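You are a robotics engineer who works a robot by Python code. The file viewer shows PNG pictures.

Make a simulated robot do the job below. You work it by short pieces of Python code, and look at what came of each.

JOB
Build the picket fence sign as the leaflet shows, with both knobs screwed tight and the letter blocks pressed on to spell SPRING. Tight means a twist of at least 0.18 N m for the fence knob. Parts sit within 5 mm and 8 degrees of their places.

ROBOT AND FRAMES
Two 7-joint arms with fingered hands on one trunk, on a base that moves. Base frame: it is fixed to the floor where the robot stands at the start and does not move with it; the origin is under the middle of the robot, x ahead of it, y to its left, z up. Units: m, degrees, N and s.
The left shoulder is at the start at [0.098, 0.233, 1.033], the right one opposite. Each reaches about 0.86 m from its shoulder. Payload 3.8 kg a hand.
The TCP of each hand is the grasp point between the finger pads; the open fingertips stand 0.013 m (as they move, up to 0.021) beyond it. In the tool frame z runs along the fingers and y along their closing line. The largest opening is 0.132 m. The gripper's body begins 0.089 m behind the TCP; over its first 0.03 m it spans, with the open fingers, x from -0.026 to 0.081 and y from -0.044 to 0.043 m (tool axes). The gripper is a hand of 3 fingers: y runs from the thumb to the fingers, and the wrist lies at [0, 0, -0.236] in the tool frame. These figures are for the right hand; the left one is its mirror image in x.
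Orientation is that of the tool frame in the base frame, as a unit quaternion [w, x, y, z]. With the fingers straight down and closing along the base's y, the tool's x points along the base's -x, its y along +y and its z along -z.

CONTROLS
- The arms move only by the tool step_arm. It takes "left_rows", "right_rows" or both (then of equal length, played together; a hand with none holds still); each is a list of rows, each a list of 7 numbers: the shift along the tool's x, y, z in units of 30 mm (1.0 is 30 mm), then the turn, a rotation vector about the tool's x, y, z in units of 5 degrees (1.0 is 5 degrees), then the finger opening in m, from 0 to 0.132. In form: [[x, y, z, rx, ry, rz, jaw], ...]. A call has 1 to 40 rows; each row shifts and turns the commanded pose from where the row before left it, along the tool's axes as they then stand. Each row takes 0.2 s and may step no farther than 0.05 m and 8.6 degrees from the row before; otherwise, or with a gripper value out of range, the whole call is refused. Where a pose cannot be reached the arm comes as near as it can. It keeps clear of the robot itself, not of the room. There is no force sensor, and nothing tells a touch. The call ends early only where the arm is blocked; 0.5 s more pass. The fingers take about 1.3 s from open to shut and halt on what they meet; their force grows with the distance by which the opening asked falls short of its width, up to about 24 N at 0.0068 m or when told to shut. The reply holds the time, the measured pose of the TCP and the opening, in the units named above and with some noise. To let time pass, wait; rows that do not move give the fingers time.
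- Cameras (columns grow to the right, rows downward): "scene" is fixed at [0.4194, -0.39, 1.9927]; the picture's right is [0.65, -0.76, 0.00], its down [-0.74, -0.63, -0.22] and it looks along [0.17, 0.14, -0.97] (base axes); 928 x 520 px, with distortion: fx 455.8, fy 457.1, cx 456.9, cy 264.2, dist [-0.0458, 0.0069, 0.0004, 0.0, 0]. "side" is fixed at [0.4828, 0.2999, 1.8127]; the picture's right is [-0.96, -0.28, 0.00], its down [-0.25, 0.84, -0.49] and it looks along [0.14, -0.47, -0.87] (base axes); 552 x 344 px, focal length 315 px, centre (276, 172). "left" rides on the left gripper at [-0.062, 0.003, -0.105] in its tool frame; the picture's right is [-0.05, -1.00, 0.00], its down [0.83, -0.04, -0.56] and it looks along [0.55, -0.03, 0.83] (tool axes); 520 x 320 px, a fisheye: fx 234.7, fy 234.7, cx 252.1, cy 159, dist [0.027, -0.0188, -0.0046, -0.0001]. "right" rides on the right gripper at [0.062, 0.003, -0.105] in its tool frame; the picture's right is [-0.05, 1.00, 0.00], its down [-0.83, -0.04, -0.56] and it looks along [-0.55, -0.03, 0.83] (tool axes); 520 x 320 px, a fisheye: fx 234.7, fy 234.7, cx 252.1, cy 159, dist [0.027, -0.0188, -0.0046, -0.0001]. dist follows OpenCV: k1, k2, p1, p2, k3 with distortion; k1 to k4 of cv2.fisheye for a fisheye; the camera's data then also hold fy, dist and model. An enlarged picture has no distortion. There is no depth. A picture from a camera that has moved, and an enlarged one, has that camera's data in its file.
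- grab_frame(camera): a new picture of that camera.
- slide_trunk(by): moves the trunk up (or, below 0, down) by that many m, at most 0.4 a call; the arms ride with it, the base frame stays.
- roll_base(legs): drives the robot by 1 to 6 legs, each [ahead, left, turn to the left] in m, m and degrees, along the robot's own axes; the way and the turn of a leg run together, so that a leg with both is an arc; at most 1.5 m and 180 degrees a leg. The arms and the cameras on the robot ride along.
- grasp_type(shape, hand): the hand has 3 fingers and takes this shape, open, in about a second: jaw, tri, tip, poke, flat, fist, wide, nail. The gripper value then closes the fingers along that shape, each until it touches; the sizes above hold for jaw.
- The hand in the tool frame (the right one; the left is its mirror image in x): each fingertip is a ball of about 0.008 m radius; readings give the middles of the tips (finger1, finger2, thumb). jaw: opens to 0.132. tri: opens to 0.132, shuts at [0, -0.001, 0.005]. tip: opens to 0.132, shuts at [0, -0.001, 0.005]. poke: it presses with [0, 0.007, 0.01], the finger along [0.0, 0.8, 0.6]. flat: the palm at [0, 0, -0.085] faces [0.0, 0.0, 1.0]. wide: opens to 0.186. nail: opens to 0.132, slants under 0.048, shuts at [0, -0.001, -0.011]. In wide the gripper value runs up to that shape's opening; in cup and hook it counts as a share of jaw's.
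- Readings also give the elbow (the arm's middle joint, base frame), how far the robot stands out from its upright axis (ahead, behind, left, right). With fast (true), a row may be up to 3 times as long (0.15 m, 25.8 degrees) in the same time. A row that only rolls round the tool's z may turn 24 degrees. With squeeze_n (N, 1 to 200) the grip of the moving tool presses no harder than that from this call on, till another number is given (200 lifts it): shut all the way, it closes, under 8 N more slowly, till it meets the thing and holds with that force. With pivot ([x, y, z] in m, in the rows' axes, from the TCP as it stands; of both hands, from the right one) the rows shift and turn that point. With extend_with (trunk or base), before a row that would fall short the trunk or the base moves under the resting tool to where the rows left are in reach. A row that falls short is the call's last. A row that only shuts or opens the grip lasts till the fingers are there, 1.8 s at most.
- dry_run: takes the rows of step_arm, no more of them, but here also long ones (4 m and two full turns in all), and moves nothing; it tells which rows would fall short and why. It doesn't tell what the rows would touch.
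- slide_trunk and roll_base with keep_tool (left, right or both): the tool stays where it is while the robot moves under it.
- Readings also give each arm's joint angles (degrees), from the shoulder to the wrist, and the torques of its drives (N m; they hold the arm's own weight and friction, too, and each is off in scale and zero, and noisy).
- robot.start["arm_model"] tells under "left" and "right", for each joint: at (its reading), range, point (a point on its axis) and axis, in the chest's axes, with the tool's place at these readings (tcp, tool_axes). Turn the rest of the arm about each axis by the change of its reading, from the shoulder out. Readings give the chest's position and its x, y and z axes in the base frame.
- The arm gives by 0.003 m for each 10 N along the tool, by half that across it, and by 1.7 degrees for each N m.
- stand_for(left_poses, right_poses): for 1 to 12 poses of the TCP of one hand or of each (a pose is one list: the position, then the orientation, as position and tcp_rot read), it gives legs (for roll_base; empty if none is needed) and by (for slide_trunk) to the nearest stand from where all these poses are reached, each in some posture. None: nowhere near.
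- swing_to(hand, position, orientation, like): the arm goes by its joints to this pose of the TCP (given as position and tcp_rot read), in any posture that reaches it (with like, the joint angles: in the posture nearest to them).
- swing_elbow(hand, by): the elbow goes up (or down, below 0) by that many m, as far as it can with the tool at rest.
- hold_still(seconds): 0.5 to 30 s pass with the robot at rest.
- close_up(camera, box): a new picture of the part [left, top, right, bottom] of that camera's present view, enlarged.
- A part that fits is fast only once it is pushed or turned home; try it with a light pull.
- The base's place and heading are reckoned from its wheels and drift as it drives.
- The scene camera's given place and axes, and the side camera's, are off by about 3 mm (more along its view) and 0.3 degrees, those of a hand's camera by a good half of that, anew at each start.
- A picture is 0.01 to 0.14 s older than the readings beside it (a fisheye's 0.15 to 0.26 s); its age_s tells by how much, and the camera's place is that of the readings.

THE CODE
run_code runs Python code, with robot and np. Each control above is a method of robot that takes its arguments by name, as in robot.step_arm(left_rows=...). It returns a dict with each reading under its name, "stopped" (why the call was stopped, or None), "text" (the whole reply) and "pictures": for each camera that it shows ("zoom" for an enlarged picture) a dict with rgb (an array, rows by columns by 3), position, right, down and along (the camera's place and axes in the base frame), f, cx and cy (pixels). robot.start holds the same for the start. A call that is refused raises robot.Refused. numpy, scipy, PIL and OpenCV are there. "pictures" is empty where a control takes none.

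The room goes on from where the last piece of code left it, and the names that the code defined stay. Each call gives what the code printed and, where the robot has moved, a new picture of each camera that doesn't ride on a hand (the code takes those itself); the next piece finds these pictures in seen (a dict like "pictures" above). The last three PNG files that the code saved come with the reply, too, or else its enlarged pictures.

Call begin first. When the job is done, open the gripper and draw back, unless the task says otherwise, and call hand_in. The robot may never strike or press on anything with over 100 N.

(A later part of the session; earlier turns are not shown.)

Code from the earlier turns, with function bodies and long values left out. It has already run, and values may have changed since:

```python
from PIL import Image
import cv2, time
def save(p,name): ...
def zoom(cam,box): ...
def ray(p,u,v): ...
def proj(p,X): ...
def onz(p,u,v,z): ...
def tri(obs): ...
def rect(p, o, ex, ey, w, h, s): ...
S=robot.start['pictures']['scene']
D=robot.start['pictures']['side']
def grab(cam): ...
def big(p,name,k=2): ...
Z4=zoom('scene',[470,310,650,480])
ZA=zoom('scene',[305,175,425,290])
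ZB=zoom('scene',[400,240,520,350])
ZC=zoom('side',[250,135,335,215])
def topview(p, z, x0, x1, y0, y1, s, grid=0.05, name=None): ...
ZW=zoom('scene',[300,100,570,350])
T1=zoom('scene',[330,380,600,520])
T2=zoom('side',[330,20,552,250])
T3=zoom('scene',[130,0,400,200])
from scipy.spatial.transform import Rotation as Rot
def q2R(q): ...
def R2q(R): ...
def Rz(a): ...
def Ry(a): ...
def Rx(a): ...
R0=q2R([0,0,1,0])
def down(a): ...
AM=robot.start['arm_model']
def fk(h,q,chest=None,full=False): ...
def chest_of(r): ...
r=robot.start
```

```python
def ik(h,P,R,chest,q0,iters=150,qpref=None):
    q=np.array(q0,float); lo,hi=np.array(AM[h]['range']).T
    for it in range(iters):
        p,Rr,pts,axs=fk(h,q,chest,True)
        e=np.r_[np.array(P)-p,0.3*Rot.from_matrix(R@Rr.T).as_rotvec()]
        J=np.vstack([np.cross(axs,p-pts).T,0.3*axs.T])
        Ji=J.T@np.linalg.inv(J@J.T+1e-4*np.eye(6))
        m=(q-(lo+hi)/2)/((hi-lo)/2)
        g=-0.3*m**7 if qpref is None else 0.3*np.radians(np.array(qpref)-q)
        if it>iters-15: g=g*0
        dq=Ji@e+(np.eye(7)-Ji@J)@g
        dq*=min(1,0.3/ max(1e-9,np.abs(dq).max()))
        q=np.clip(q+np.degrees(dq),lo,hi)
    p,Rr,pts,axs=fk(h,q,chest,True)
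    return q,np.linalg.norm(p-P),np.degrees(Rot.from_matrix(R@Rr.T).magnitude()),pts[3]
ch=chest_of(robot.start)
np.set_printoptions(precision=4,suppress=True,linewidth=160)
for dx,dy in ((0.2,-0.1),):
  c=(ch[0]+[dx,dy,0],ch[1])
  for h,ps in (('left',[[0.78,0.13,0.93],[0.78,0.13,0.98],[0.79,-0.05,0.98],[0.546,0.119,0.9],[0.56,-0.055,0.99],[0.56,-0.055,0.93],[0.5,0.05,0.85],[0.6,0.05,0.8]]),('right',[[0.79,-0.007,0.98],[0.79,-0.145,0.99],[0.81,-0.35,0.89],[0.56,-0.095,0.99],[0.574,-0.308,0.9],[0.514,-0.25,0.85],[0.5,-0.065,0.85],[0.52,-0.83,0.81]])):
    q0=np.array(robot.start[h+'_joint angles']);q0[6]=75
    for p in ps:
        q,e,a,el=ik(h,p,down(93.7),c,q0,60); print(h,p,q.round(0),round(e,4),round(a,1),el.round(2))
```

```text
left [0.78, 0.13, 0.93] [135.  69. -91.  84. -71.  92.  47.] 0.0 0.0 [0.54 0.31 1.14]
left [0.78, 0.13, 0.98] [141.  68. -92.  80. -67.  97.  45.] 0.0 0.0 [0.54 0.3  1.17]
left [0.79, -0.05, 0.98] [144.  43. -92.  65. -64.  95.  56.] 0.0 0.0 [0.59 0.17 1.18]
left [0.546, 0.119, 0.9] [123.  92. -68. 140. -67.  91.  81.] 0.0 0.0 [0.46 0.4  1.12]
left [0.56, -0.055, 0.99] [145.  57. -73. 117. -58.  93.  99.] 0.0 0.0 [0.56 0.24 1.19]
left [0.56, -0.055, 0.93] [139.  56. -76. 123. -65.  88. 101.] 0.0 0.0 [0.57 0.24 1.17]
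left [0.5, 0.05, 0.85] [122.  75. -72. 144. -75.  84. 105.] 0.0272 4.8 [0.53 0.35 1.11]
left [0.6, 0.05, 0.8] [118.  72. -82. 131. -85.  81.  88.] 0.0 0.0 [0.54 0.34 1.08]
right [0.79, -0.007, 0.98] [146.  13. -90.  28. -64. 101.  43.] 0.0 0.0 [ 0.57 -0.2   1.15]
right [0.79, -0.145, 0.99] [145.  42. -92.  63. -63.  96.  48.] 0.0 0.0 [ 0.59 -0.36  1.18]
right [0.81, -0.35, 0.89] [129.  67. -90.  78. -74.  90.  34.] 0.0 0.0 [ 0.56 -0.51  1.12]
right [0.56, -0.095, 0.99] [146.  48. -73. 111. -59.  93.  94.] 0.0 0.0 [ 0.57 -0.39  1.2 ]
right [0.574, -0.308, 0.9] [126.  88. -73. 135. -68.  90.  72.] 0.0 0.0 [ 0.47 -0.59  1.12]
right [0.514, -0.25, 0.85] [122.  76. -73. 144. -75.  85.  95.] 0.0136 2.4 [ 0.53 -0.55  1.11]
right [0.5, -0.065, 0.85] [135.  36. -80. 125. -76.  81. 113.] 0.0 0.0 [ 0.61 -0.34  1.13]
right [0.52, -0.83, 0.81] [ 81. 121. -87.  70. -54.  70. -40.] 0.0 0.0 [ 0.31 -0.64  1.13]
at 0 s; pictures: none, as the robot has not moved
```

```python
cmd={h:[np.array(robot.start[h+'_position']),q2R(robot.start[h+'_tcp_rot']),0.132] for h in ('left','right')}
last=robot.start
def mkrows(P0,Ra,P1,Rb,j0,j1,n):
    rows=[];rv=Rot.from_matrix(Ra.T@Rb).as_rotvec();Rc=Ra.copy()
    for i in range(n):
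        d=Rc.T@(np.array(P1)-P0)/n
        rows.append([float(x) for x in np.r_[d/0.03,np.degrees(rv/n)/5,j0+(j1-j0)*(i+1)/n]])
        Rc=Rc@Rot.from_rotvec(rv/n).as_matrix()
    return rows
def nrows(P0,Ra,P1,Rb,v,w):
    return max(1,int(np.ceil(np.linalg.norm(np.array(P1)-P0)/v-1e-6)),int(np.ceil(np.degrees(Rot.from_matrix(Ra.T@Rb).magnitude())/w-1e-6)))
def pose(r,h): return np.array(r[h+'_position']),q2R(r[h+'_tcp_rot'])
def rep(r,h):
    P,R=pose(r,h)
    print(h,'t=%.1f'%r['clock'],P,'err mm',((P-cmd[h][0])*1000).round(1),'deg',np.degrees(Rot.from_matrix(R@cmd[h][1].T).as_rotvec()).round(2),'w',r[h+'_gripper_width'],'q',r[h+'_joint angles'],'el',np.round(r[h+'_elbow'],2),'STOP: %s'%r['stopped'] if r['stopped'] else '')
class Stop(Exception): pass
def go(h,P=None,R=None,jaw=None,v=0.025,w=6,n=None,quiet=False,dry=False,tail=0,strict=True,**kw):
    global last
    P0,Ra,j0=cmd[h]
    P=P0 if P is None else np.array(P,float); R=Ra if R is None else R; j=j0 if jaw is None else jaw
    n=n or nrows(P0,Ra,P,R,v,w)
    rows=mkrows(P0,Ra,P,R,j,j,n)+[[0,0,0,0,0,0,j]]*tail
    if dry: return robot.dry_run(**{h+'_rows':rows})['text']
    for k in range(0,len(rows),40):
        r=robot.step_arm(**{h+'_rows':rows[k:k+40]},**kw); last=r
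        if r['stopped']: break
    cmd[h]=[P.copy(),R.copy(),j]
    if not quiet or r['stopped']: rep(r,h)
    if r['stopped']:
        print(r['text']); cmd[h]=[*pose(r,h),j]
        if strict: raise Stop(r['stopped'])
    return r
def rel(h,d,**kw): return go(h,cmd[h][0]+np.array(d,float),**kw)
print(go('right',[0.38,-0.12,1.02],Rx(35)@down(90),dry=True))
r=go('right',[0.38,-0.12,1.02],Rx(35)@down(90))
print(r['text'])
g=robot.grab_frame(camera='right'); print(g['text'],g.keys()); p=g['pictures']['right']; big(p,'a.png')
```

```text
every row is in reach
right fingertips at the last pose, as now bent (base frame): [[0.307, -0.128, 1.01], [0.307, -0.108, 1.024], [0.456, -0.119, 1.018]]
right t=3.6 [ 0.3815 -0.121   1.0206] err mm [ 1.5 -1.   0.6] deg [-0.03 -0.05 -0.1 ] w 0.1317 q [102.9, 85.7, -30.7, 124.5, -51.9, 80.9, 73.9] el [ 0.28 -0.5   1.08] 
clock: 3.6
left_position: [0.4898, 0.1295, 1.0156]
left_tcp_rot: [0.0, 0.0, 1.0, 0.0]
left_gripper_width: 0.1318
left_shape: jaw
left_fingertips: [[-0.0119, 0.0741, 0.0056], [0.0119, 0.0739, 0.0053], [0.0, -0.075, 0.0043]]
left_joint angles: [127.4, 59.3, -55.5, 95.4, -72.4, 114.6, -18.9]
left_joint torques: [14.93, 2.65, 4.92, -1.69, -0.25, -0.04, -0.14]
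left_elbow: [0.3759, 0.3741, 1.1194]
right_position: [0.3815, -0.121, 1.0206]
right_tcp_rot: [0.213, -0.674, 0.675, 0.212]
right_gripper_width: 0.1317
right_shape: jaw
right_fingertips: [[0.0118, 0.0737, 0.0054], [-0.012, 0.074, 0.0046], [-0.0002, -0.0743, 0.0044]]
right_joint angles: [102.9, 85.7, -30.7, 124.5, -51.9, 80.9, 73.9]
right_joint torques: [5.7, 3.84, 8.15, -3.0, 0.2, -0.63, 0.02]
right_elbow: [0.2754, -0.5016, 1.0774]
right joints allow a turn about the tool's z of: [100.0, -260.0]
trunk travel left (down, up): [-0.325, 0.157]
robot x, y, heading: [-0.0007, 0.002, -0.1]
stands out: [0.578, 0.284, 0.446, 0.572]
chest position: [0.0521, -0.0003, 1.0229]
chest axes: [[0.8563, 0.0, -0.5165], [0.0, 1.0, -0.0001], [0.5165, 0.0001, 0.8563]]
taken dict_keys(['stopped', 'text', 'taken', 'pictures'])
at 4 s; pictures: scene, side, a.png
```

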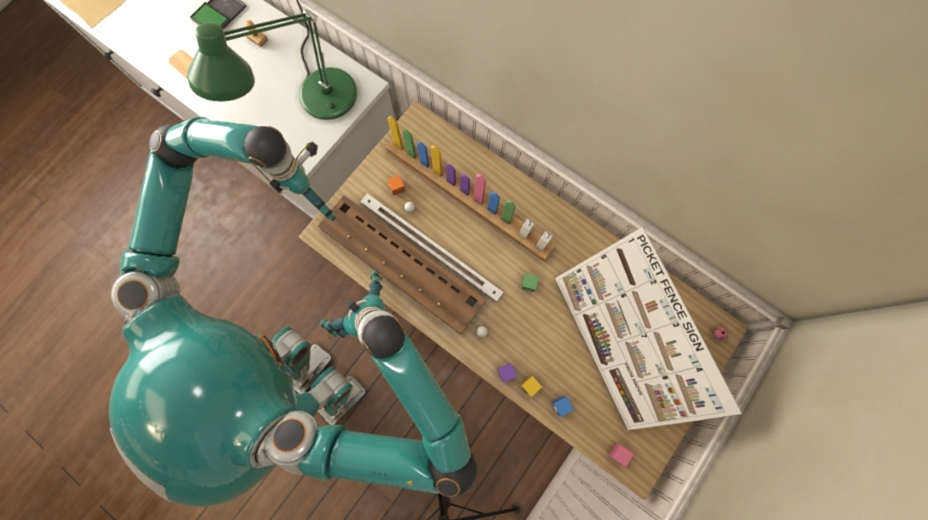

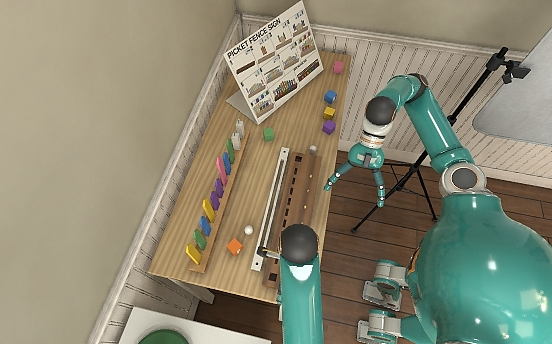

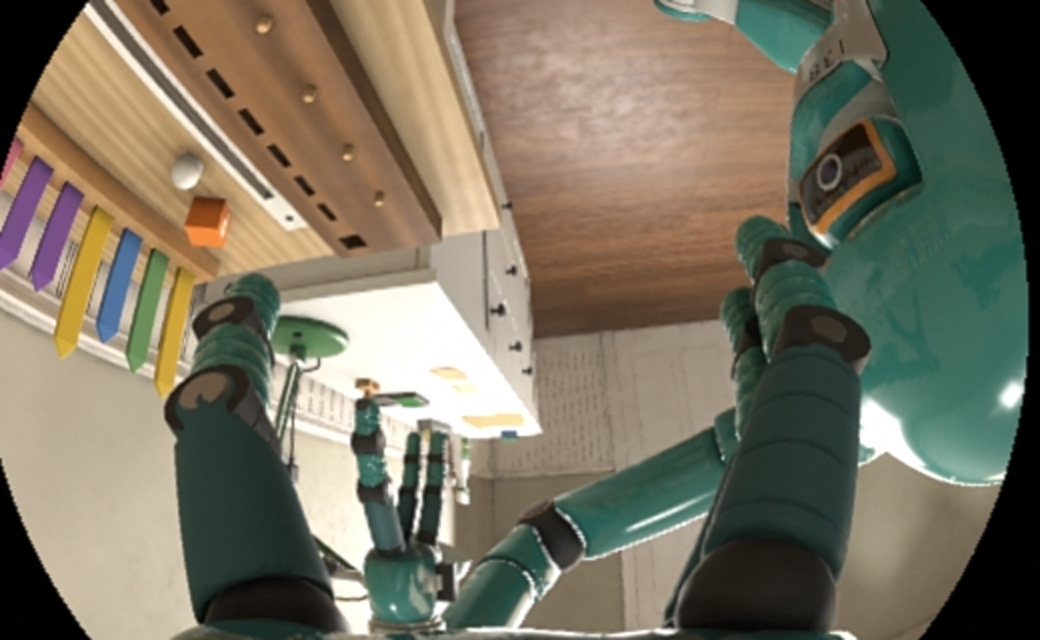

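```python
r=go('left',[0.44,0.10,0.98],down(93.7))
p=grab('right'); big(p,'a.png')
PL=p
```

```text
left t=7.2 [0.4384 0.0987 0.98  ] err mm [-1.6 -1.3  0. ] deg [0.24 0.09 0.27] w 0.1318 q [141.8, 64.1, -79.4, 109.1, -62.5, 95.2, 81.2] el [0.35 0.38 1.18]
at 7 s; pictures: scene, side, a.png
```

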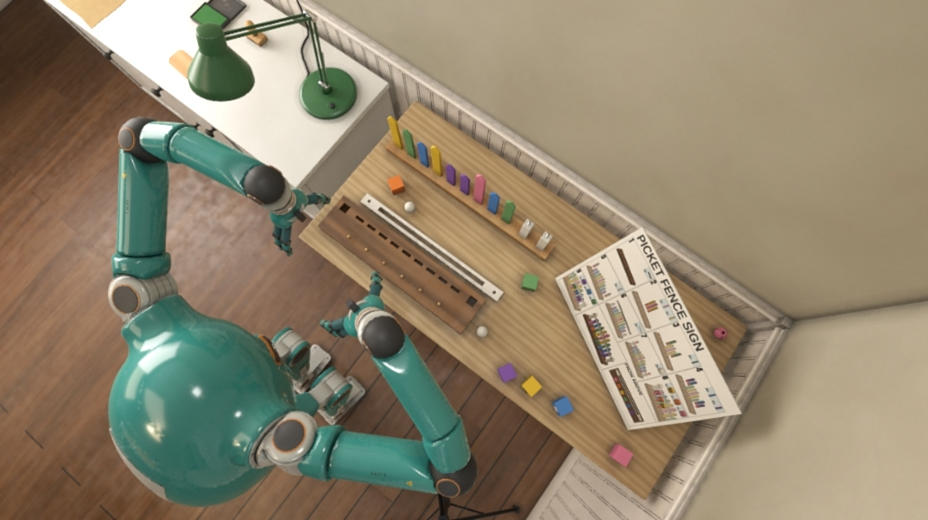

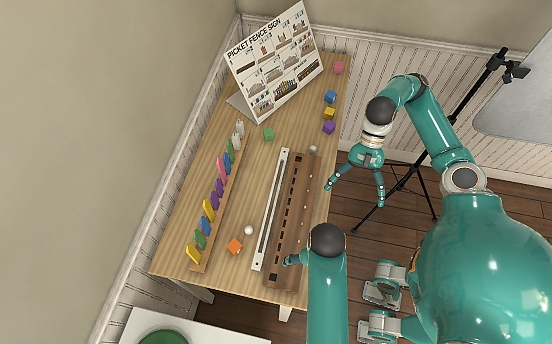

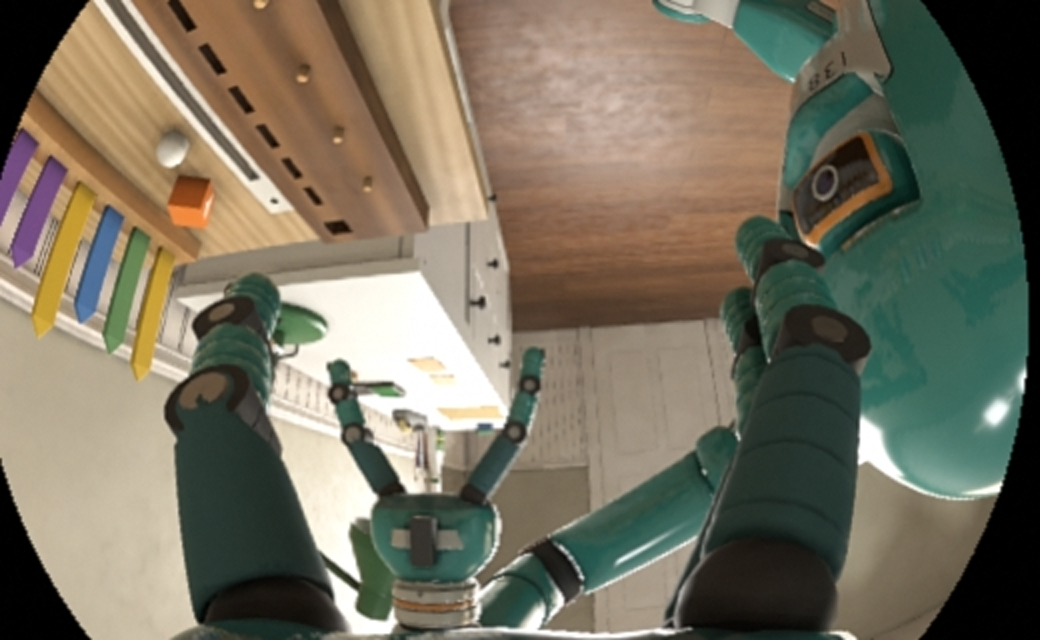

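```python
rep(last,'right'); print(last['chest position'],last['trunk travel left (down, up)'])
for i in range(3):
    r=robot.hold_still(seconds=0.5); rep(r,'right'); rep(r,'left')
print(r['text'])
print('lamp top',tri([(PL,187,307),(S,210,28)]))
print('lamp rim',tri([(PL,190,260),(S,221,78)]))
p=grab('right'); big(p,'a.png'); print(PL['position'],p['position'],PL['along'],p['along'])
```

```text
right t=7.2 [ 0.3809 -0.1205  1.0208] err mm [ 0.9 -0.5  0.8] deg [ 0.08 -0.06 -0.36] w 0.1317 q [101.9, 85.5, -30.1, 124.7, -52.3, 80.9, 74.1] el [ 0.28 -0.5   1.08] 
[0.0518, 0.0002, 1.0255] [-0.325, 0.157]
right t=7.7 [ 0.3809 -0.1204  1.0208] err mm [ 0.9 -0.4  0.8] deg [ 0.08 -0.06 -0.36] w 0.1317 q [101.9, 85.5, -30.1, 124.7, -52.3, 80.9, 74.1] el [ 0.28 -0.5   1.08] 
left t=7.7 [0.4385 0.0988 0.9801] err mm [-1.5 -1.2  0.1] deg [0.24 0.09 0.19] w 0.1318 q [141.7, 64.1, -79.4, 109.0, -62.5, 95.2, 81.1] el [0.35 0.38 1.18] 
right t=8.2 [ 0.3809 -0.1204  1.0207] err mm [ 0.9 -0.4  0.7] deg [ 0.08 -0.06 -0.36] w 0.1317 q [101.9, 85.5, -30.1, 124.7, -52.3, 80.9, 74.1] el [ 0.28 -0.5   1.08] 
left t=8.2 [0.4385 0.0988 0.9801] err mm [-1.5 -1.2  0.1] deg [0.24 0.09 0.19] w 0.1318 q [141.7, 64.1, -79.4, 109.0, -62.5, 95.2, 81.0] el [0.35 0.38 1.18] 
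right t=8.7 [ 0.3809 -0.1204  1.0207] err mm [ 0.9 -0.4  0.7] deg [ 0.08 -0.06 -0.36] w 0.1317 q [101.9, 85.5, -30.1, 124.7, -52.3, 80.9, 74.1] el [ 0.28 -0.5   1.08] 
left t=8.7 [0.4385 0.0989 0.9801] err mm [-1.5 -1.1  0.1] deg [0.24 0.09 0.19] w 0.1318 q [141.7, 64.1, -79.4, 109.0, -62.5, 95.2, 81.0] el [0.35 0.38 1.18] 
clock: 8.7
left_position: [0.4385, 0.0989, 0.9801]
left_tcp_rot: [-0.001, 0.731, -0.683, -0.002]
left_gripper_width: 0.1318
left_shape: jaw
left_fingertips: [[-0.0119, 0.0741, 0.0056], [0.0119, 0.0739, 0.0053], [0.0, -0.075, 0.0043]]
left_joint angles: [141.7, 64.1, -79.4, 109.0, -62.5, 95.2, 81.0]
left_joint torques: [13.47, 1.63, 5.09, -2.83, -0.19, 0.01, -0.1]
left_elbow: [0.3505, 0.3795, 1.1759]
right_position: [0.3809, -0.1204, 1.0207]
right_tcp_rot: [0.214, -0.672, 0.676, 0.212]
right_gripper_width: 0.1317
right_shape: jaw
right_fingertips: [[0.0118, 0.0737, 0.0054], [-0.012, 0.074, 0.0046], [-0.0002, -0.0743, 0.0044]]
right_joint angles: [101.9, 85.5, -30.1, 124.7, -52.3, 80.9, 74.1]
right_joint torques: [5.52, 4.1, 8.26, -2.86, 0.13, -0.72, 0.05]
right_elbow: [0.2754, -0.5016, 1.0774]
trunk travel left (down, up): [-0.325, 0.157]
robot x, y, heading: [-0.0007, 0.002, -0.1]
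stands out: [0.526, 0.283, 0.441, 0.573]
chest position: [0.0518, 0.0002, 1.0255]
chest axes: [[0.8579, 0.0, -0.5138], [0.0, 1.0, 0.0], [0.5138, 0.0, 0.8579]]
lamp top (array([0.5929, 0.4026, 1.2432]), [0.0056751228949749035, 0.005675122894974841])
lamp rim (array([0.5673, 0.4149, 1.1109]), [0.011611870940891025, 0.011611870940890903])
[ 0.3762 -0.231   1.0724] [ 0.3762 -0.2309  1.0724] [ 0.0337  0.9306 -0.3645] [ 0.0336  0.9307 -0.3644]
at 9 s; pictures: scene, side, a.png
```

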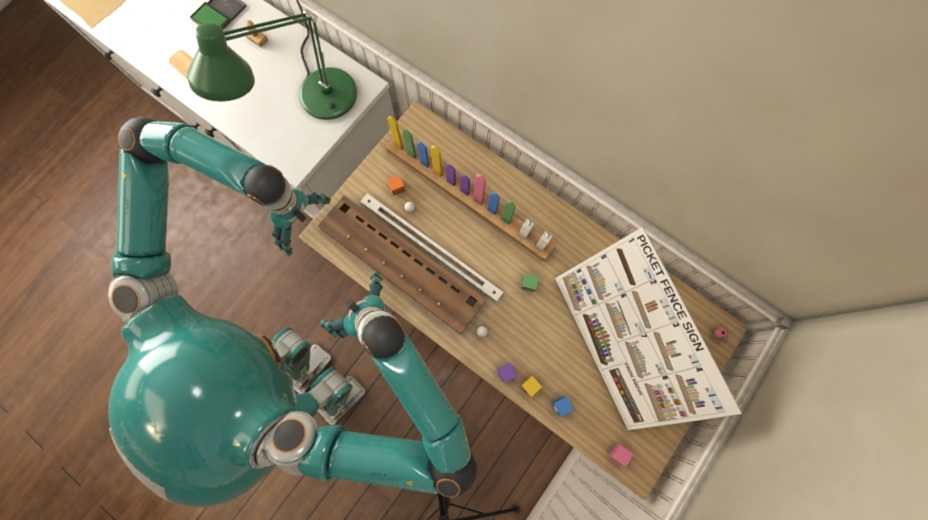

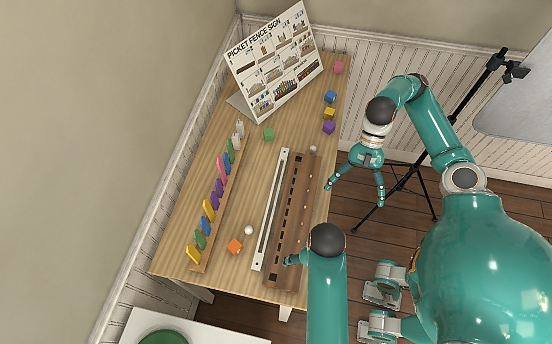

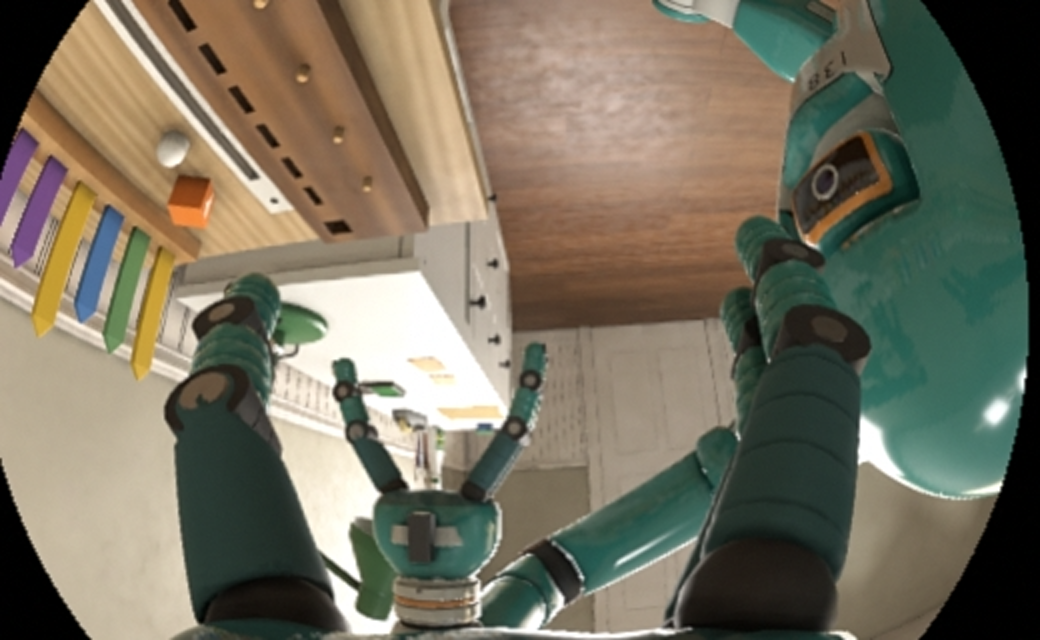

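```python
def still(s=0.5):
    global last
    last=robot.hold_still(seconds=s); return last
RA=zoom('side',[175,180,260,280]); RB=zoom('side',[195,110,280,200]); 
Image.fromarray(np.hstack([cv2.resize(x['rgb'],None,fx=2,fy=2,interpolation=cv2.INTER_CUBIC)[:,200:900] for x in (RA,RB)])).save('a.png')
RC=zoom('scene',[375,110,500,215]); save(RC,'b.png')
RD=zoom('scene',[450,165,570,265]); save(RD,'c.png')
REF=dict(seen)
```

```text
at 9 s; pictures: a.png, b.png, c.png
```

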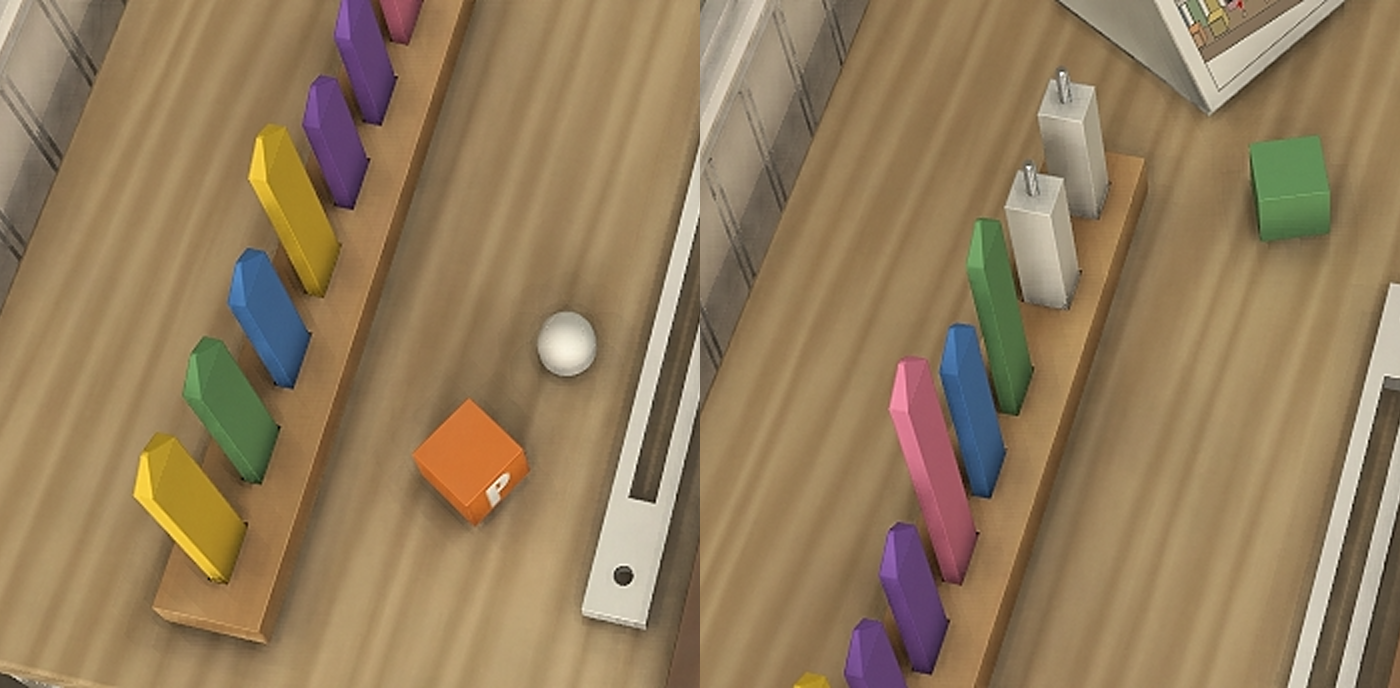

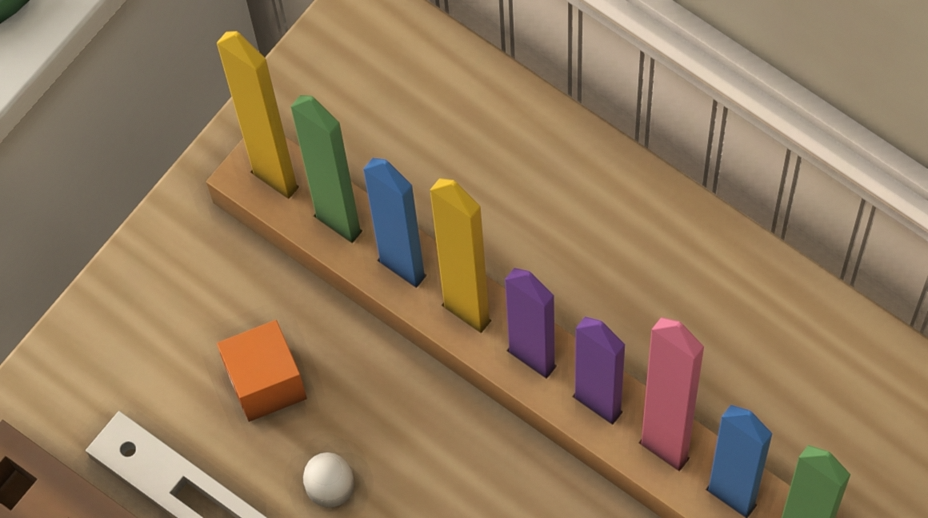

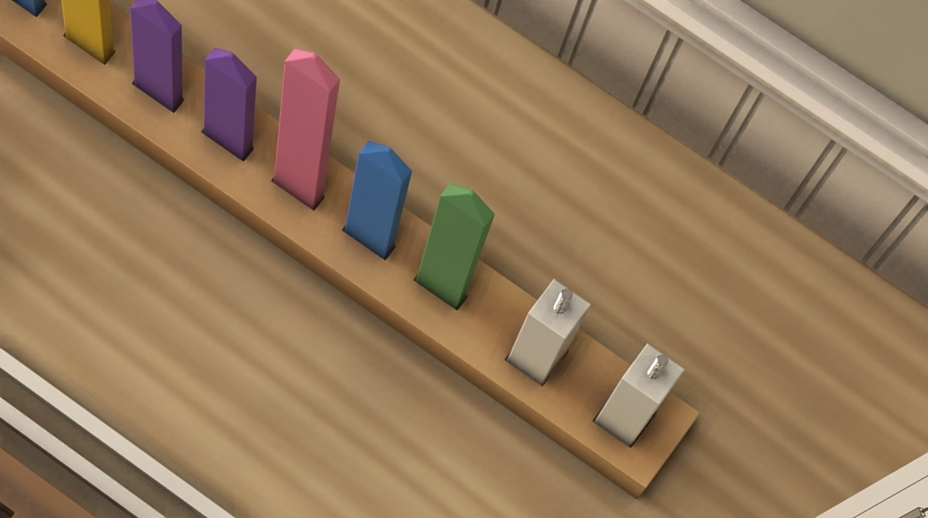

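```python
a_=lambda u,v:(RA,u/2+100-.25,v/2-.25); b_=lambda u,v:(RB,(u-700)/2+100-.25,v/2-.25)
tips0={}
for n,s,c in [('y1',a_(161,434),(RC,232,33)),('g1',a_(207,339),(RC,308,97)),('b1',a_(251,250),(RC,379,159)),('y2',a_(273,126),(RC,446,180)),('p1',a_(323,77),(RC,522,269)),('p2',b_(901,524),(RC,593,319)),('k',b_(913,358),(RC,670,320)),('b2',b_(959,325),(RC,741,406)),('g2',b_(986,219),(RC,821,449)),('P1',b_(1028,162),(RD,565,293)),('P2',b_(1062,69),(RD,661,359)),
  ('postcorner',b_(1051,212),(RD,541,325)),('rackcorner',b_(1145,158),(RD,643,483)),('rackcorner',a_(262,633),(RC,207,182))]:
    X,e=tri([s,c]); tips0[n]=X; print(n,X,np.round(e[0],4))
go('left',[0.44,0.10,1.02],down(93.7))
go('right',[0.44,-0.12,1.02],down(93.7))
r=robot.roll_base(legs=[[0.04,-0.15,0]]); print(r['text']); last=r
```

```text
y1 [0.7745 0.1273 0.9823] 0.0004
g1 [0.7786 0.0824 0.9658] 0.0004
b1 [0.7809 0.0377 0.9527] 0.0006
y2 [ 0.7834 -0.0072  0.9824] 0.0005
p1 [ 0.7873 -0.0523  0.9377] 0.0006
p2 [ 0.7903 -0.0975  0.9374] 0.0009
k [ 0.7929 -0.1423  0.9964] 0.0007
b2 [ 0.7971 -0.1873  0.9519] 0.0007
g2 [ 0.8004 -0.2338  0.9651] 0.0008
P1 [ 0.8085 -0.2973  0.9198] 0.0024
P2 [ 0.8119 -0.3524  0.9202] 0.0021
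postcorner [ 0.8004 -0.2956  0.886 ] 0.0026
rackcorner [ 0.7891 -0.3824  0.8215] 0.0017
rackcorner [0.7547 0.1626 0.8094] 0.0
left t=9.5 [0.4398 0.1003 1.0192] err mm [-0.2  0.3 -0.8] deg [0.24 0.09 0.19] w 0.1318 q [144.9, 63.4, -77.3, 104.3, -59.5, 100.1, 79.7] el [0.34 0.37 1.19] 
right t=11.2 [ 0.44   -0.1214  1.021 ] err mm [ 0.  -1.4  1. ] deg [0.   0.   0.19] w 0.1317 q [132.4, 63.5, -60.1, 105.4, -64.3, 109.5, 74.7] el [ 0.36 -0.39  1.14] 
clock: 13.4
left_position: [0.4814, -0.0483, 1.0206]
left_tcp_rot: [-0.001, 0.731, -0.682, -0.001]
left_gripper_width: 0.1318
left_shape: jaw
left_fingertips: [[-0.0119, 0.0741, 0.0056], [0.0119, 0.0739, 0.0053], [0.0, -0.075, 0.0043]]
left_joint angles: [145.0, 63.6, -77.2, 104.4, -59.4, 100.1, 79.7]
left_joint torques: [13.02, 1.57, 4.93, -2.87, -0.18, -0.01, -0.06]
left_elbow: [0.3858, 0.2268, 1.1896]
right_position: [0.4803, -0.2707, 1.0203]
right_tcp_rot: [-0.001, 0.731, -0.683, -0.001]
right_gripper_width: 0.1317
right_shape: jaw
right_fingertips: [[0.0118, 0.0737, 0.0054], [-0.012, 0.074, 0.0046], [-0.0002, -0.0743, 0.0044]]
right_joint angles: [132.3, 63.6, -60.0, 105.5, -64.4, 109.4, 74.9]
right_joint torques: [8.78, 1.48, 8.61, -2.68, 0.0, -0.04, 0.0]
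right_elbow: [0.4018, -0.5372, 1.146]
trunk travel left (down, up): [-0.325, 0.157]
robot x, y, heading: [0.0403, -0.1503, -0.0]
stands out: [0.526, 0.283, 0.436, 0.456]
chest position: [0.0917, -0.1489, 1.0252]
chest axes: [[0.8576, 0.0004, -0.5143], [-0.0003, 1.0, 0.0002], [0.5143, 0.0, 0.8576]]
at 13 s; pictures: scene, side
```

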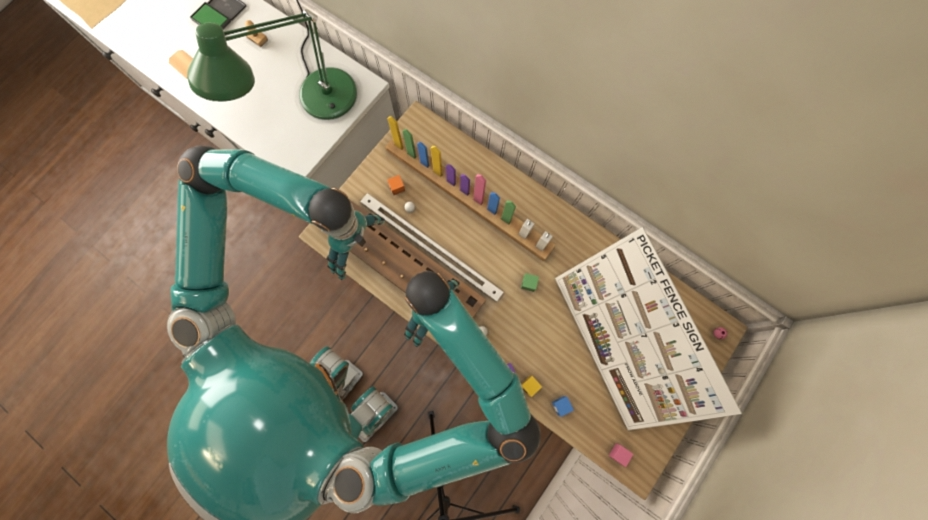

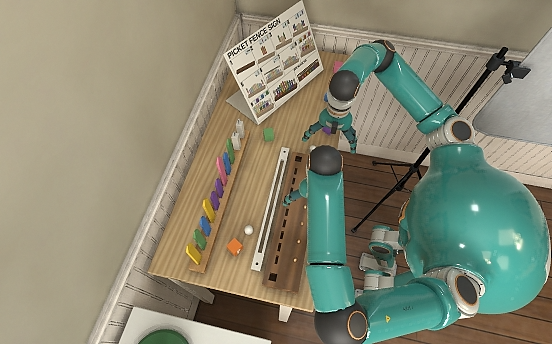

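```python
r=robot.roll_base(legs=[[0.13,0,0]]); print(r['stopped']); r=still(1.0); print(r['text'])
def sync(h):
    P,R=pose(last,h); cmd[h][0]=P; cmd[h][1]=R
sync('left');sync('right')
big(grab('left'),'a.png'); big(grab('right'),'b.png')
```

```text
None
clock: 20.4
left_position: [0.6075, -0.0498, 1.0212]
left_tcp_rot: [0.0, 0.729, -0.685, -0.001]
left_gripper_width: 0.1318
left_shape: jaw
left_fingertips: [[-0.0119, 0.0741, 0.0056], [0.0119, 0.0739, 0.0053], [0.0, -0.075, 0.0043]]
left_joint angles: [145.0, 63.6, -77.2, 104.4, -59.4, 100.1, 79.7]
left_joint torques: [13.05, 1.2, 4.88, -2.96, -0.17, 0.0, -0.1]
left_elbow: [0.5129, 0.2229, 1.1924]
right_position: [0.6075, -0.2733, 1.0202]
right_tcp_rot: [0.0, 0.729, -0.685, -0.001]
right_gripper_width: 0.1317
right_shape: jaw
right_fingertips: [[0.0118, 0.0737, 0.0054], [-0.012, 0.074, 0.0046], [-0.0002, -0.0743, 0.0044]]
right_joint angles: [132.3, 63.6, -60.0, 105.5, -64.4, 109.4, 74.9]
right_joint torques: [8.29, 1.78, 8.63, -2.8, -0.02, -0.07, 0.01]
right_elbow: [0.5238, -0.54, 1.1432]
trunk travel left (down, up): [-0.325, 0.157]
robot x, y, heading: [0.1711, -0.1471, -0.3]
stands out: [0.526, 0.284, 0.436, 0.456]
chest position: [0.2182, -0.1483, 1.0252]
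chest axes: [[0.8576, -0.0048, -0.5143], [0.0056, 1.0, 0.0], [0.5142, -0.0029, 0.8576]]
at 20 s; pictures: scene, side, a.png, b.png
```

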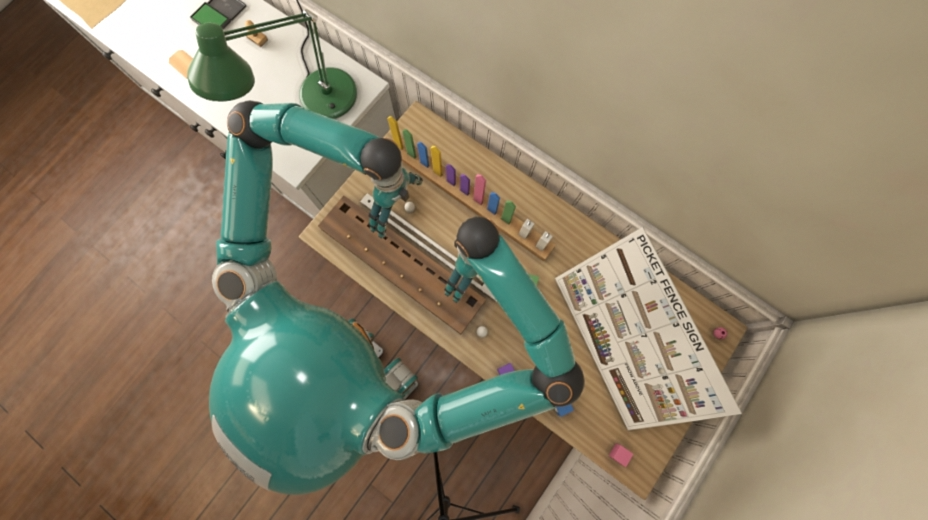

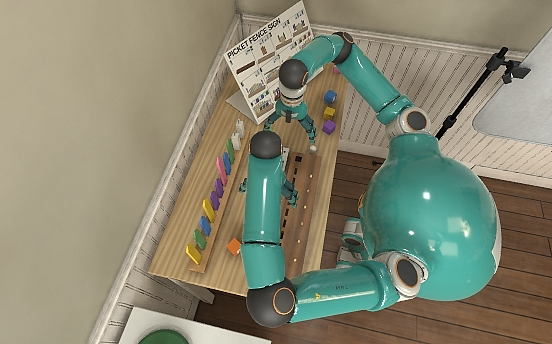

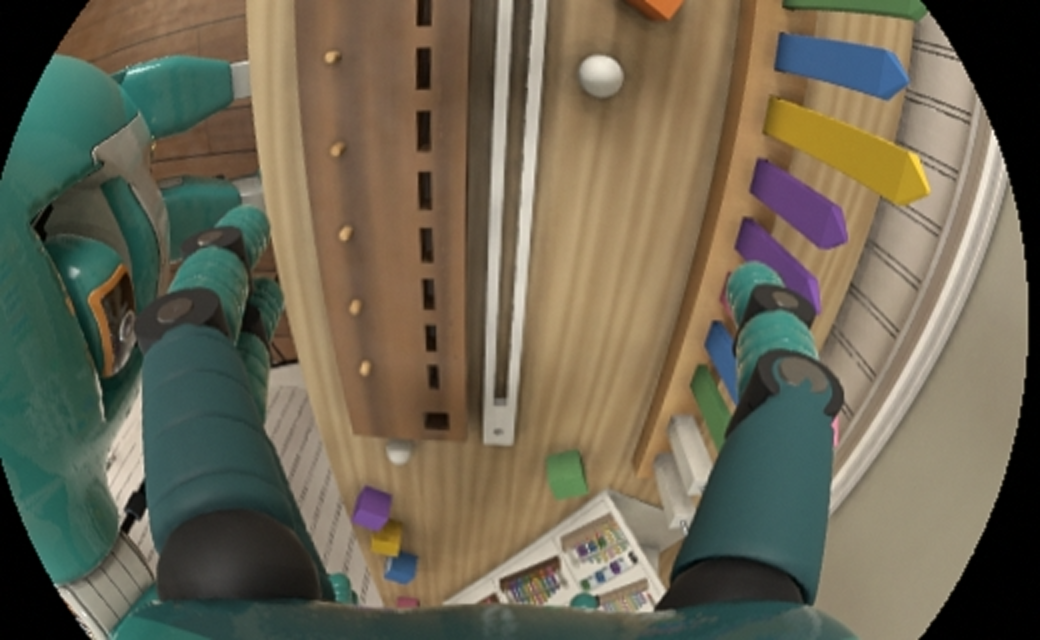

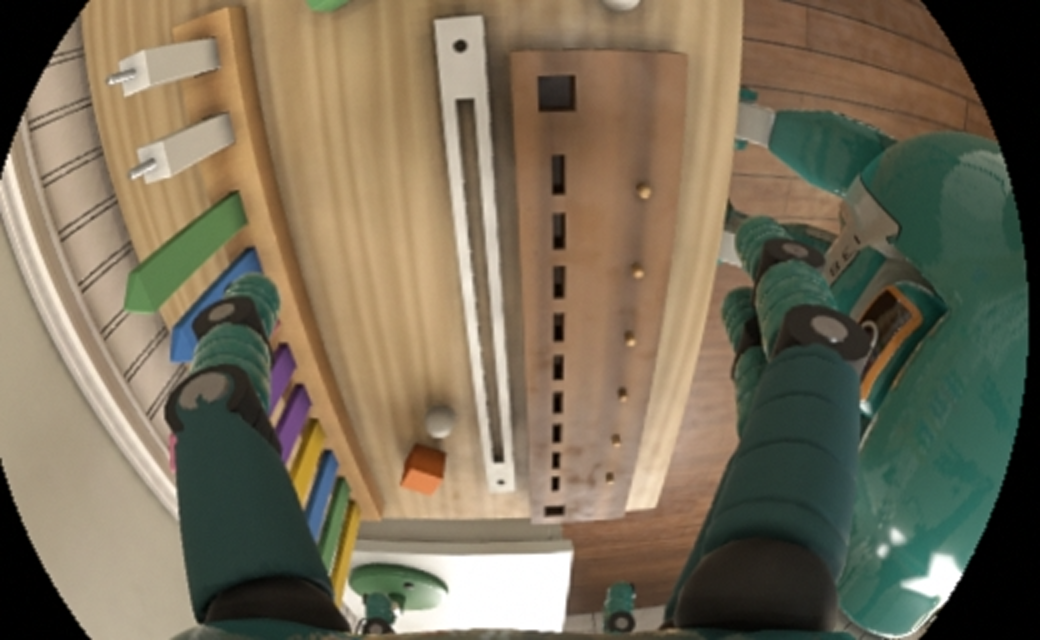

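```python
def zat(cam,X,half=40,p=None):
    p=p or grab(cam)
    u,v=proj(p,X)[0]; H,W=p['rgb'].shape[:2]; hw=half*W/H
    u=np.clip(u,hw,W-hw); v=np.clip(v,half,H-half)
    return zoom(cam,[u-hw,v-half,u+hw,v+half])
z=zat('right',[0.568,-0.215,0.82],40); print({k:v for k,v in z.items() if k!='rgb'},z['rgb'].shape); big(z,'a.png')
def mark(p,X,name=None,k=2,col=(255,0,0),im=None,size=7):
    if im is None: im=cv2.resize(p['rgb'],None,fx=k,fy=k,interpolation=cv2.INTER_CUBIC)
    for u,v in proj(p,X):
        if abs(u)<5000 and abs(v)<5000: cv2.drawMarker(im,(int(round((u+.5)*k-.5)),int(round((v+.5)*k-.5))),col,cv2.MARKER_CROSS,size,1)
    if name: Image.fromarray(im).save(name)
    return im
B=np.array([0.560,-0.0946,0.822]); BA=3.75
def bp(s,t=0,z=0):  # s along fence to the right, t toward the back
    a=np.radians(BA); return B+s*np.array([np.sin(a),-np.cos(a),0])+t*np.array([np.cos(a),np.sin(a),0])+[0,0,z]
pts=[bp(0.04*i+a,b) for i in range(-4,5) for a in (-.0135,.0135) for b in (-.0045,.0045)]
mark(z,pts,'a.png')
z=zat('left',[0.555,-0.03,0.82],40); mark(z,pts,'b.png');
```

```text
{'position': array([ 0.6066, -0.3358,  1.1255]), 'right': array([-1.    , -0.0083,  0.0016]), 'down': array([-0.0059,  0.83  ,  0.5577]), 'along': array([-0.0059,  0.5576, -0.8301]), 'f': 860.6, 'cx': 148.8, 'cy': 460.9, 'age_s': 0.249} (520, 520, 3)
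at 20 s; pictures: a.png, b.png
```

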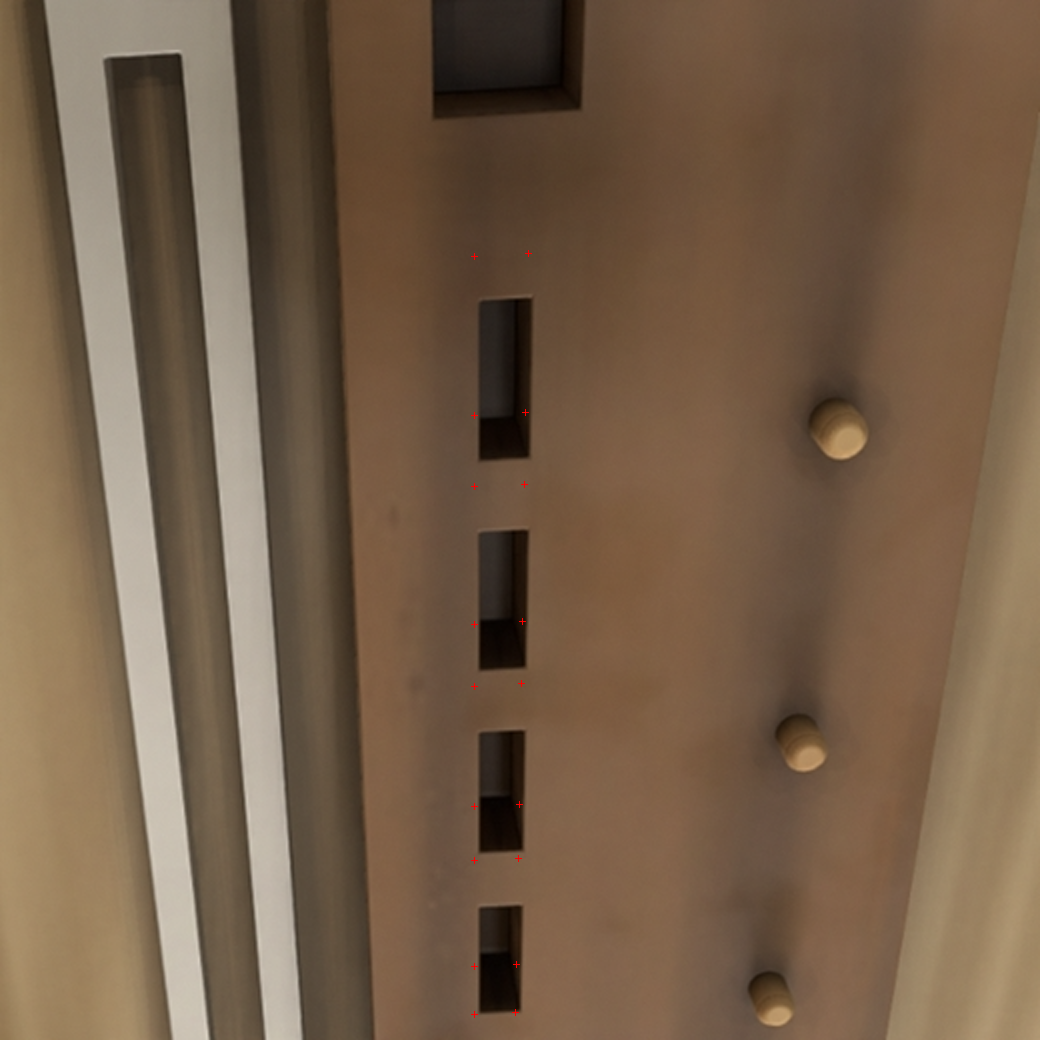

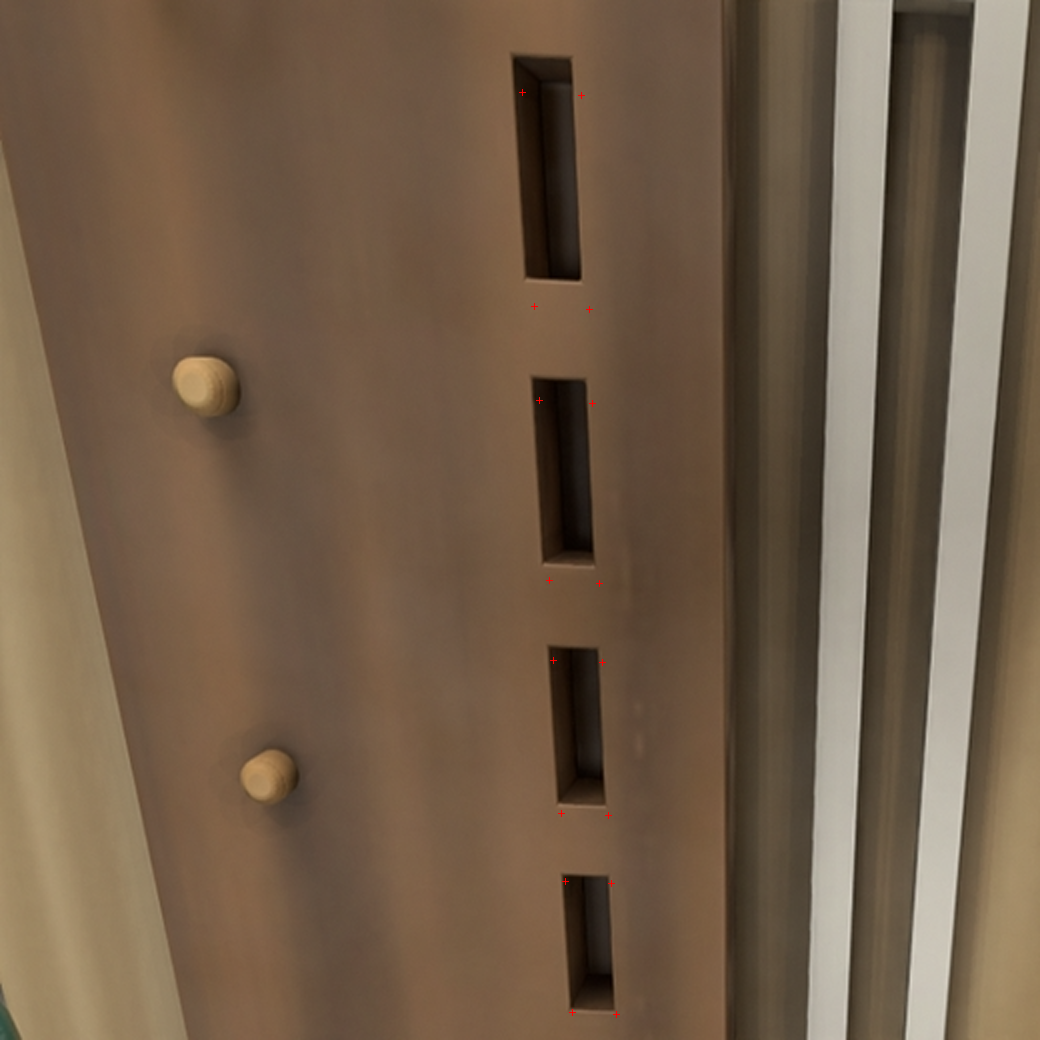

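```python
CAL=[]
def calview(h,targets):
    r=still(0.6); p=grab(h)
    for X in targets:
        u,v=proj(p,X)[0]
        if 20<v<290 and 60<u<460:
            z=zat(h,X,55,p); z['hand']=h; z['tool']=pose(r,h); z['k']=len(CAL); z['t']=r['clock']; CAL.append(z)
T=[bp(-0.12),bp(0),bp(0.12)]
calview('left',T); calview('right',T)
for P,R in [([0.57,-0.24,0.93],down(93.7)),([0.57,-0.24,0.93],down(45)),([0.53,-0.24,0.93],down(0)),([0.57,-0.24,0.93],down(60)),([0.57,-0.24,0.93],down(140)),([0.57,-0.24,0.93],Rx(25)@down(93.7)),([0.57,-0.24,0.95],Ry(-20)@down(93.7)),([0.57,-0.22,0.98],down(93.7))]:
    go('right',P,R); calview('right',T)
go('right',[0.60,-0.36,1.0],down(93.7))
print(len(CAL))
Image.fromarray(np.vstack([np.hstack([cv2.resize(mark(CAL[i],pts,k=1),(260,260)) if i<len(CAL) else np.zeros((260,260,3),np.uint8) for i in range(j,j+6)]) for j in range(0,len(CAL),6)])).save('a.png')
```

```text
right t=23.0 [ 0.5696 -0.2396  0.9283] err mm [-0.4  0.4 -1.7] deg [ 0.08  0.08 -0.14] w 0.1317 q [127.9, 61.8, -66.6, 120.1, -69.2, 96.6, 85.6] el [ 0.54 -0.53  1.12] 
right t=25.8 [ 0.5692 -0.24    0.9296] err mm [-0.8  0.  -0.4] deg [ 0.04 -0.11 -0.08] w 0.1317 q [131.0, 62.7, -71.6, 120.3, -68.5, 93.2, 133.1] el [ 0.53 -0.54  1.14] 
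right t=28.4 [ 0.5287 -0.2402  0.9307] err mm [-1.3 -0.2  0.7] deg [ 0.23 -0.23  0.  ] w 0.1317 q [164.3, 63.9, -108.3, 127.6, -55.3, 70.1, 172.5] el [ 0.47 -0.52  1.25] 
right t=31.3 [ 0.5692 -0.2399  0.9314] err mm [-0.8  0.1  1.4] deg [ 0.11 -0.2   0.  ] w 0.1317 q [148.0, 64.7, -91.9, 120.4, -62.3, 81.6, 112.6] el [ 0.5  -0.53  1.19] 
right t=35.0 [ 0.5694 -0.2389  0.9298] err mm [-0.6  1.1 -0.2] deg [ 0.15  0.07 -0.13] w 0.1317 q [140.1, 64.3, -82.3, 119.9, -64.8, 87.2, 34.8] el [ 0.51 -0.53  1.17] 
right t=37.9 [ 0.57   -0.24    0.9303] err mm [0.  0.  0.3] deg [ 0.26 -0.09  0.02] w 0.1317 q [133.0, 82.5, -81.6, 127.6, -60.9, 64.1, 68.0] el [ 0.46 -0.62  1.14] 
right t=40.0 [ 0.5701 -0.2388  0.9508] err mm [0.1 1.2 0.8] deg [ 0.23 -0.2  -0.37] w 0.1317 q [150.6, 66.0, -86.2, 133.8, -78.4, 82.6, 95.5] el [ 0.49 -0.53  1.21] 
right t=41.8 [ 0.5698 -0.2173  0.9813] err mm [-0.2  2.7  1.3] deg [0.08 0.08 0.11] w 0.1317 q [147.9, 60.9, -83.2, 113.4, -58.3, 90.1, 79.7] el [ 0.51 -0.51  1.2 ] 
right t=44.1 [ 0.5965 -0.357   0.9991] err mm [-3.5  3.  -0.9] deg [0.16 0.01 0.11] w 0.1317 q [144.6, 82.4, -82.6, 114.0, -60.2, 98.9, 60.6] el [ 0.45 -0.61  1.18] 
29
at 44 s; pictures: scene, side, a.png
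```

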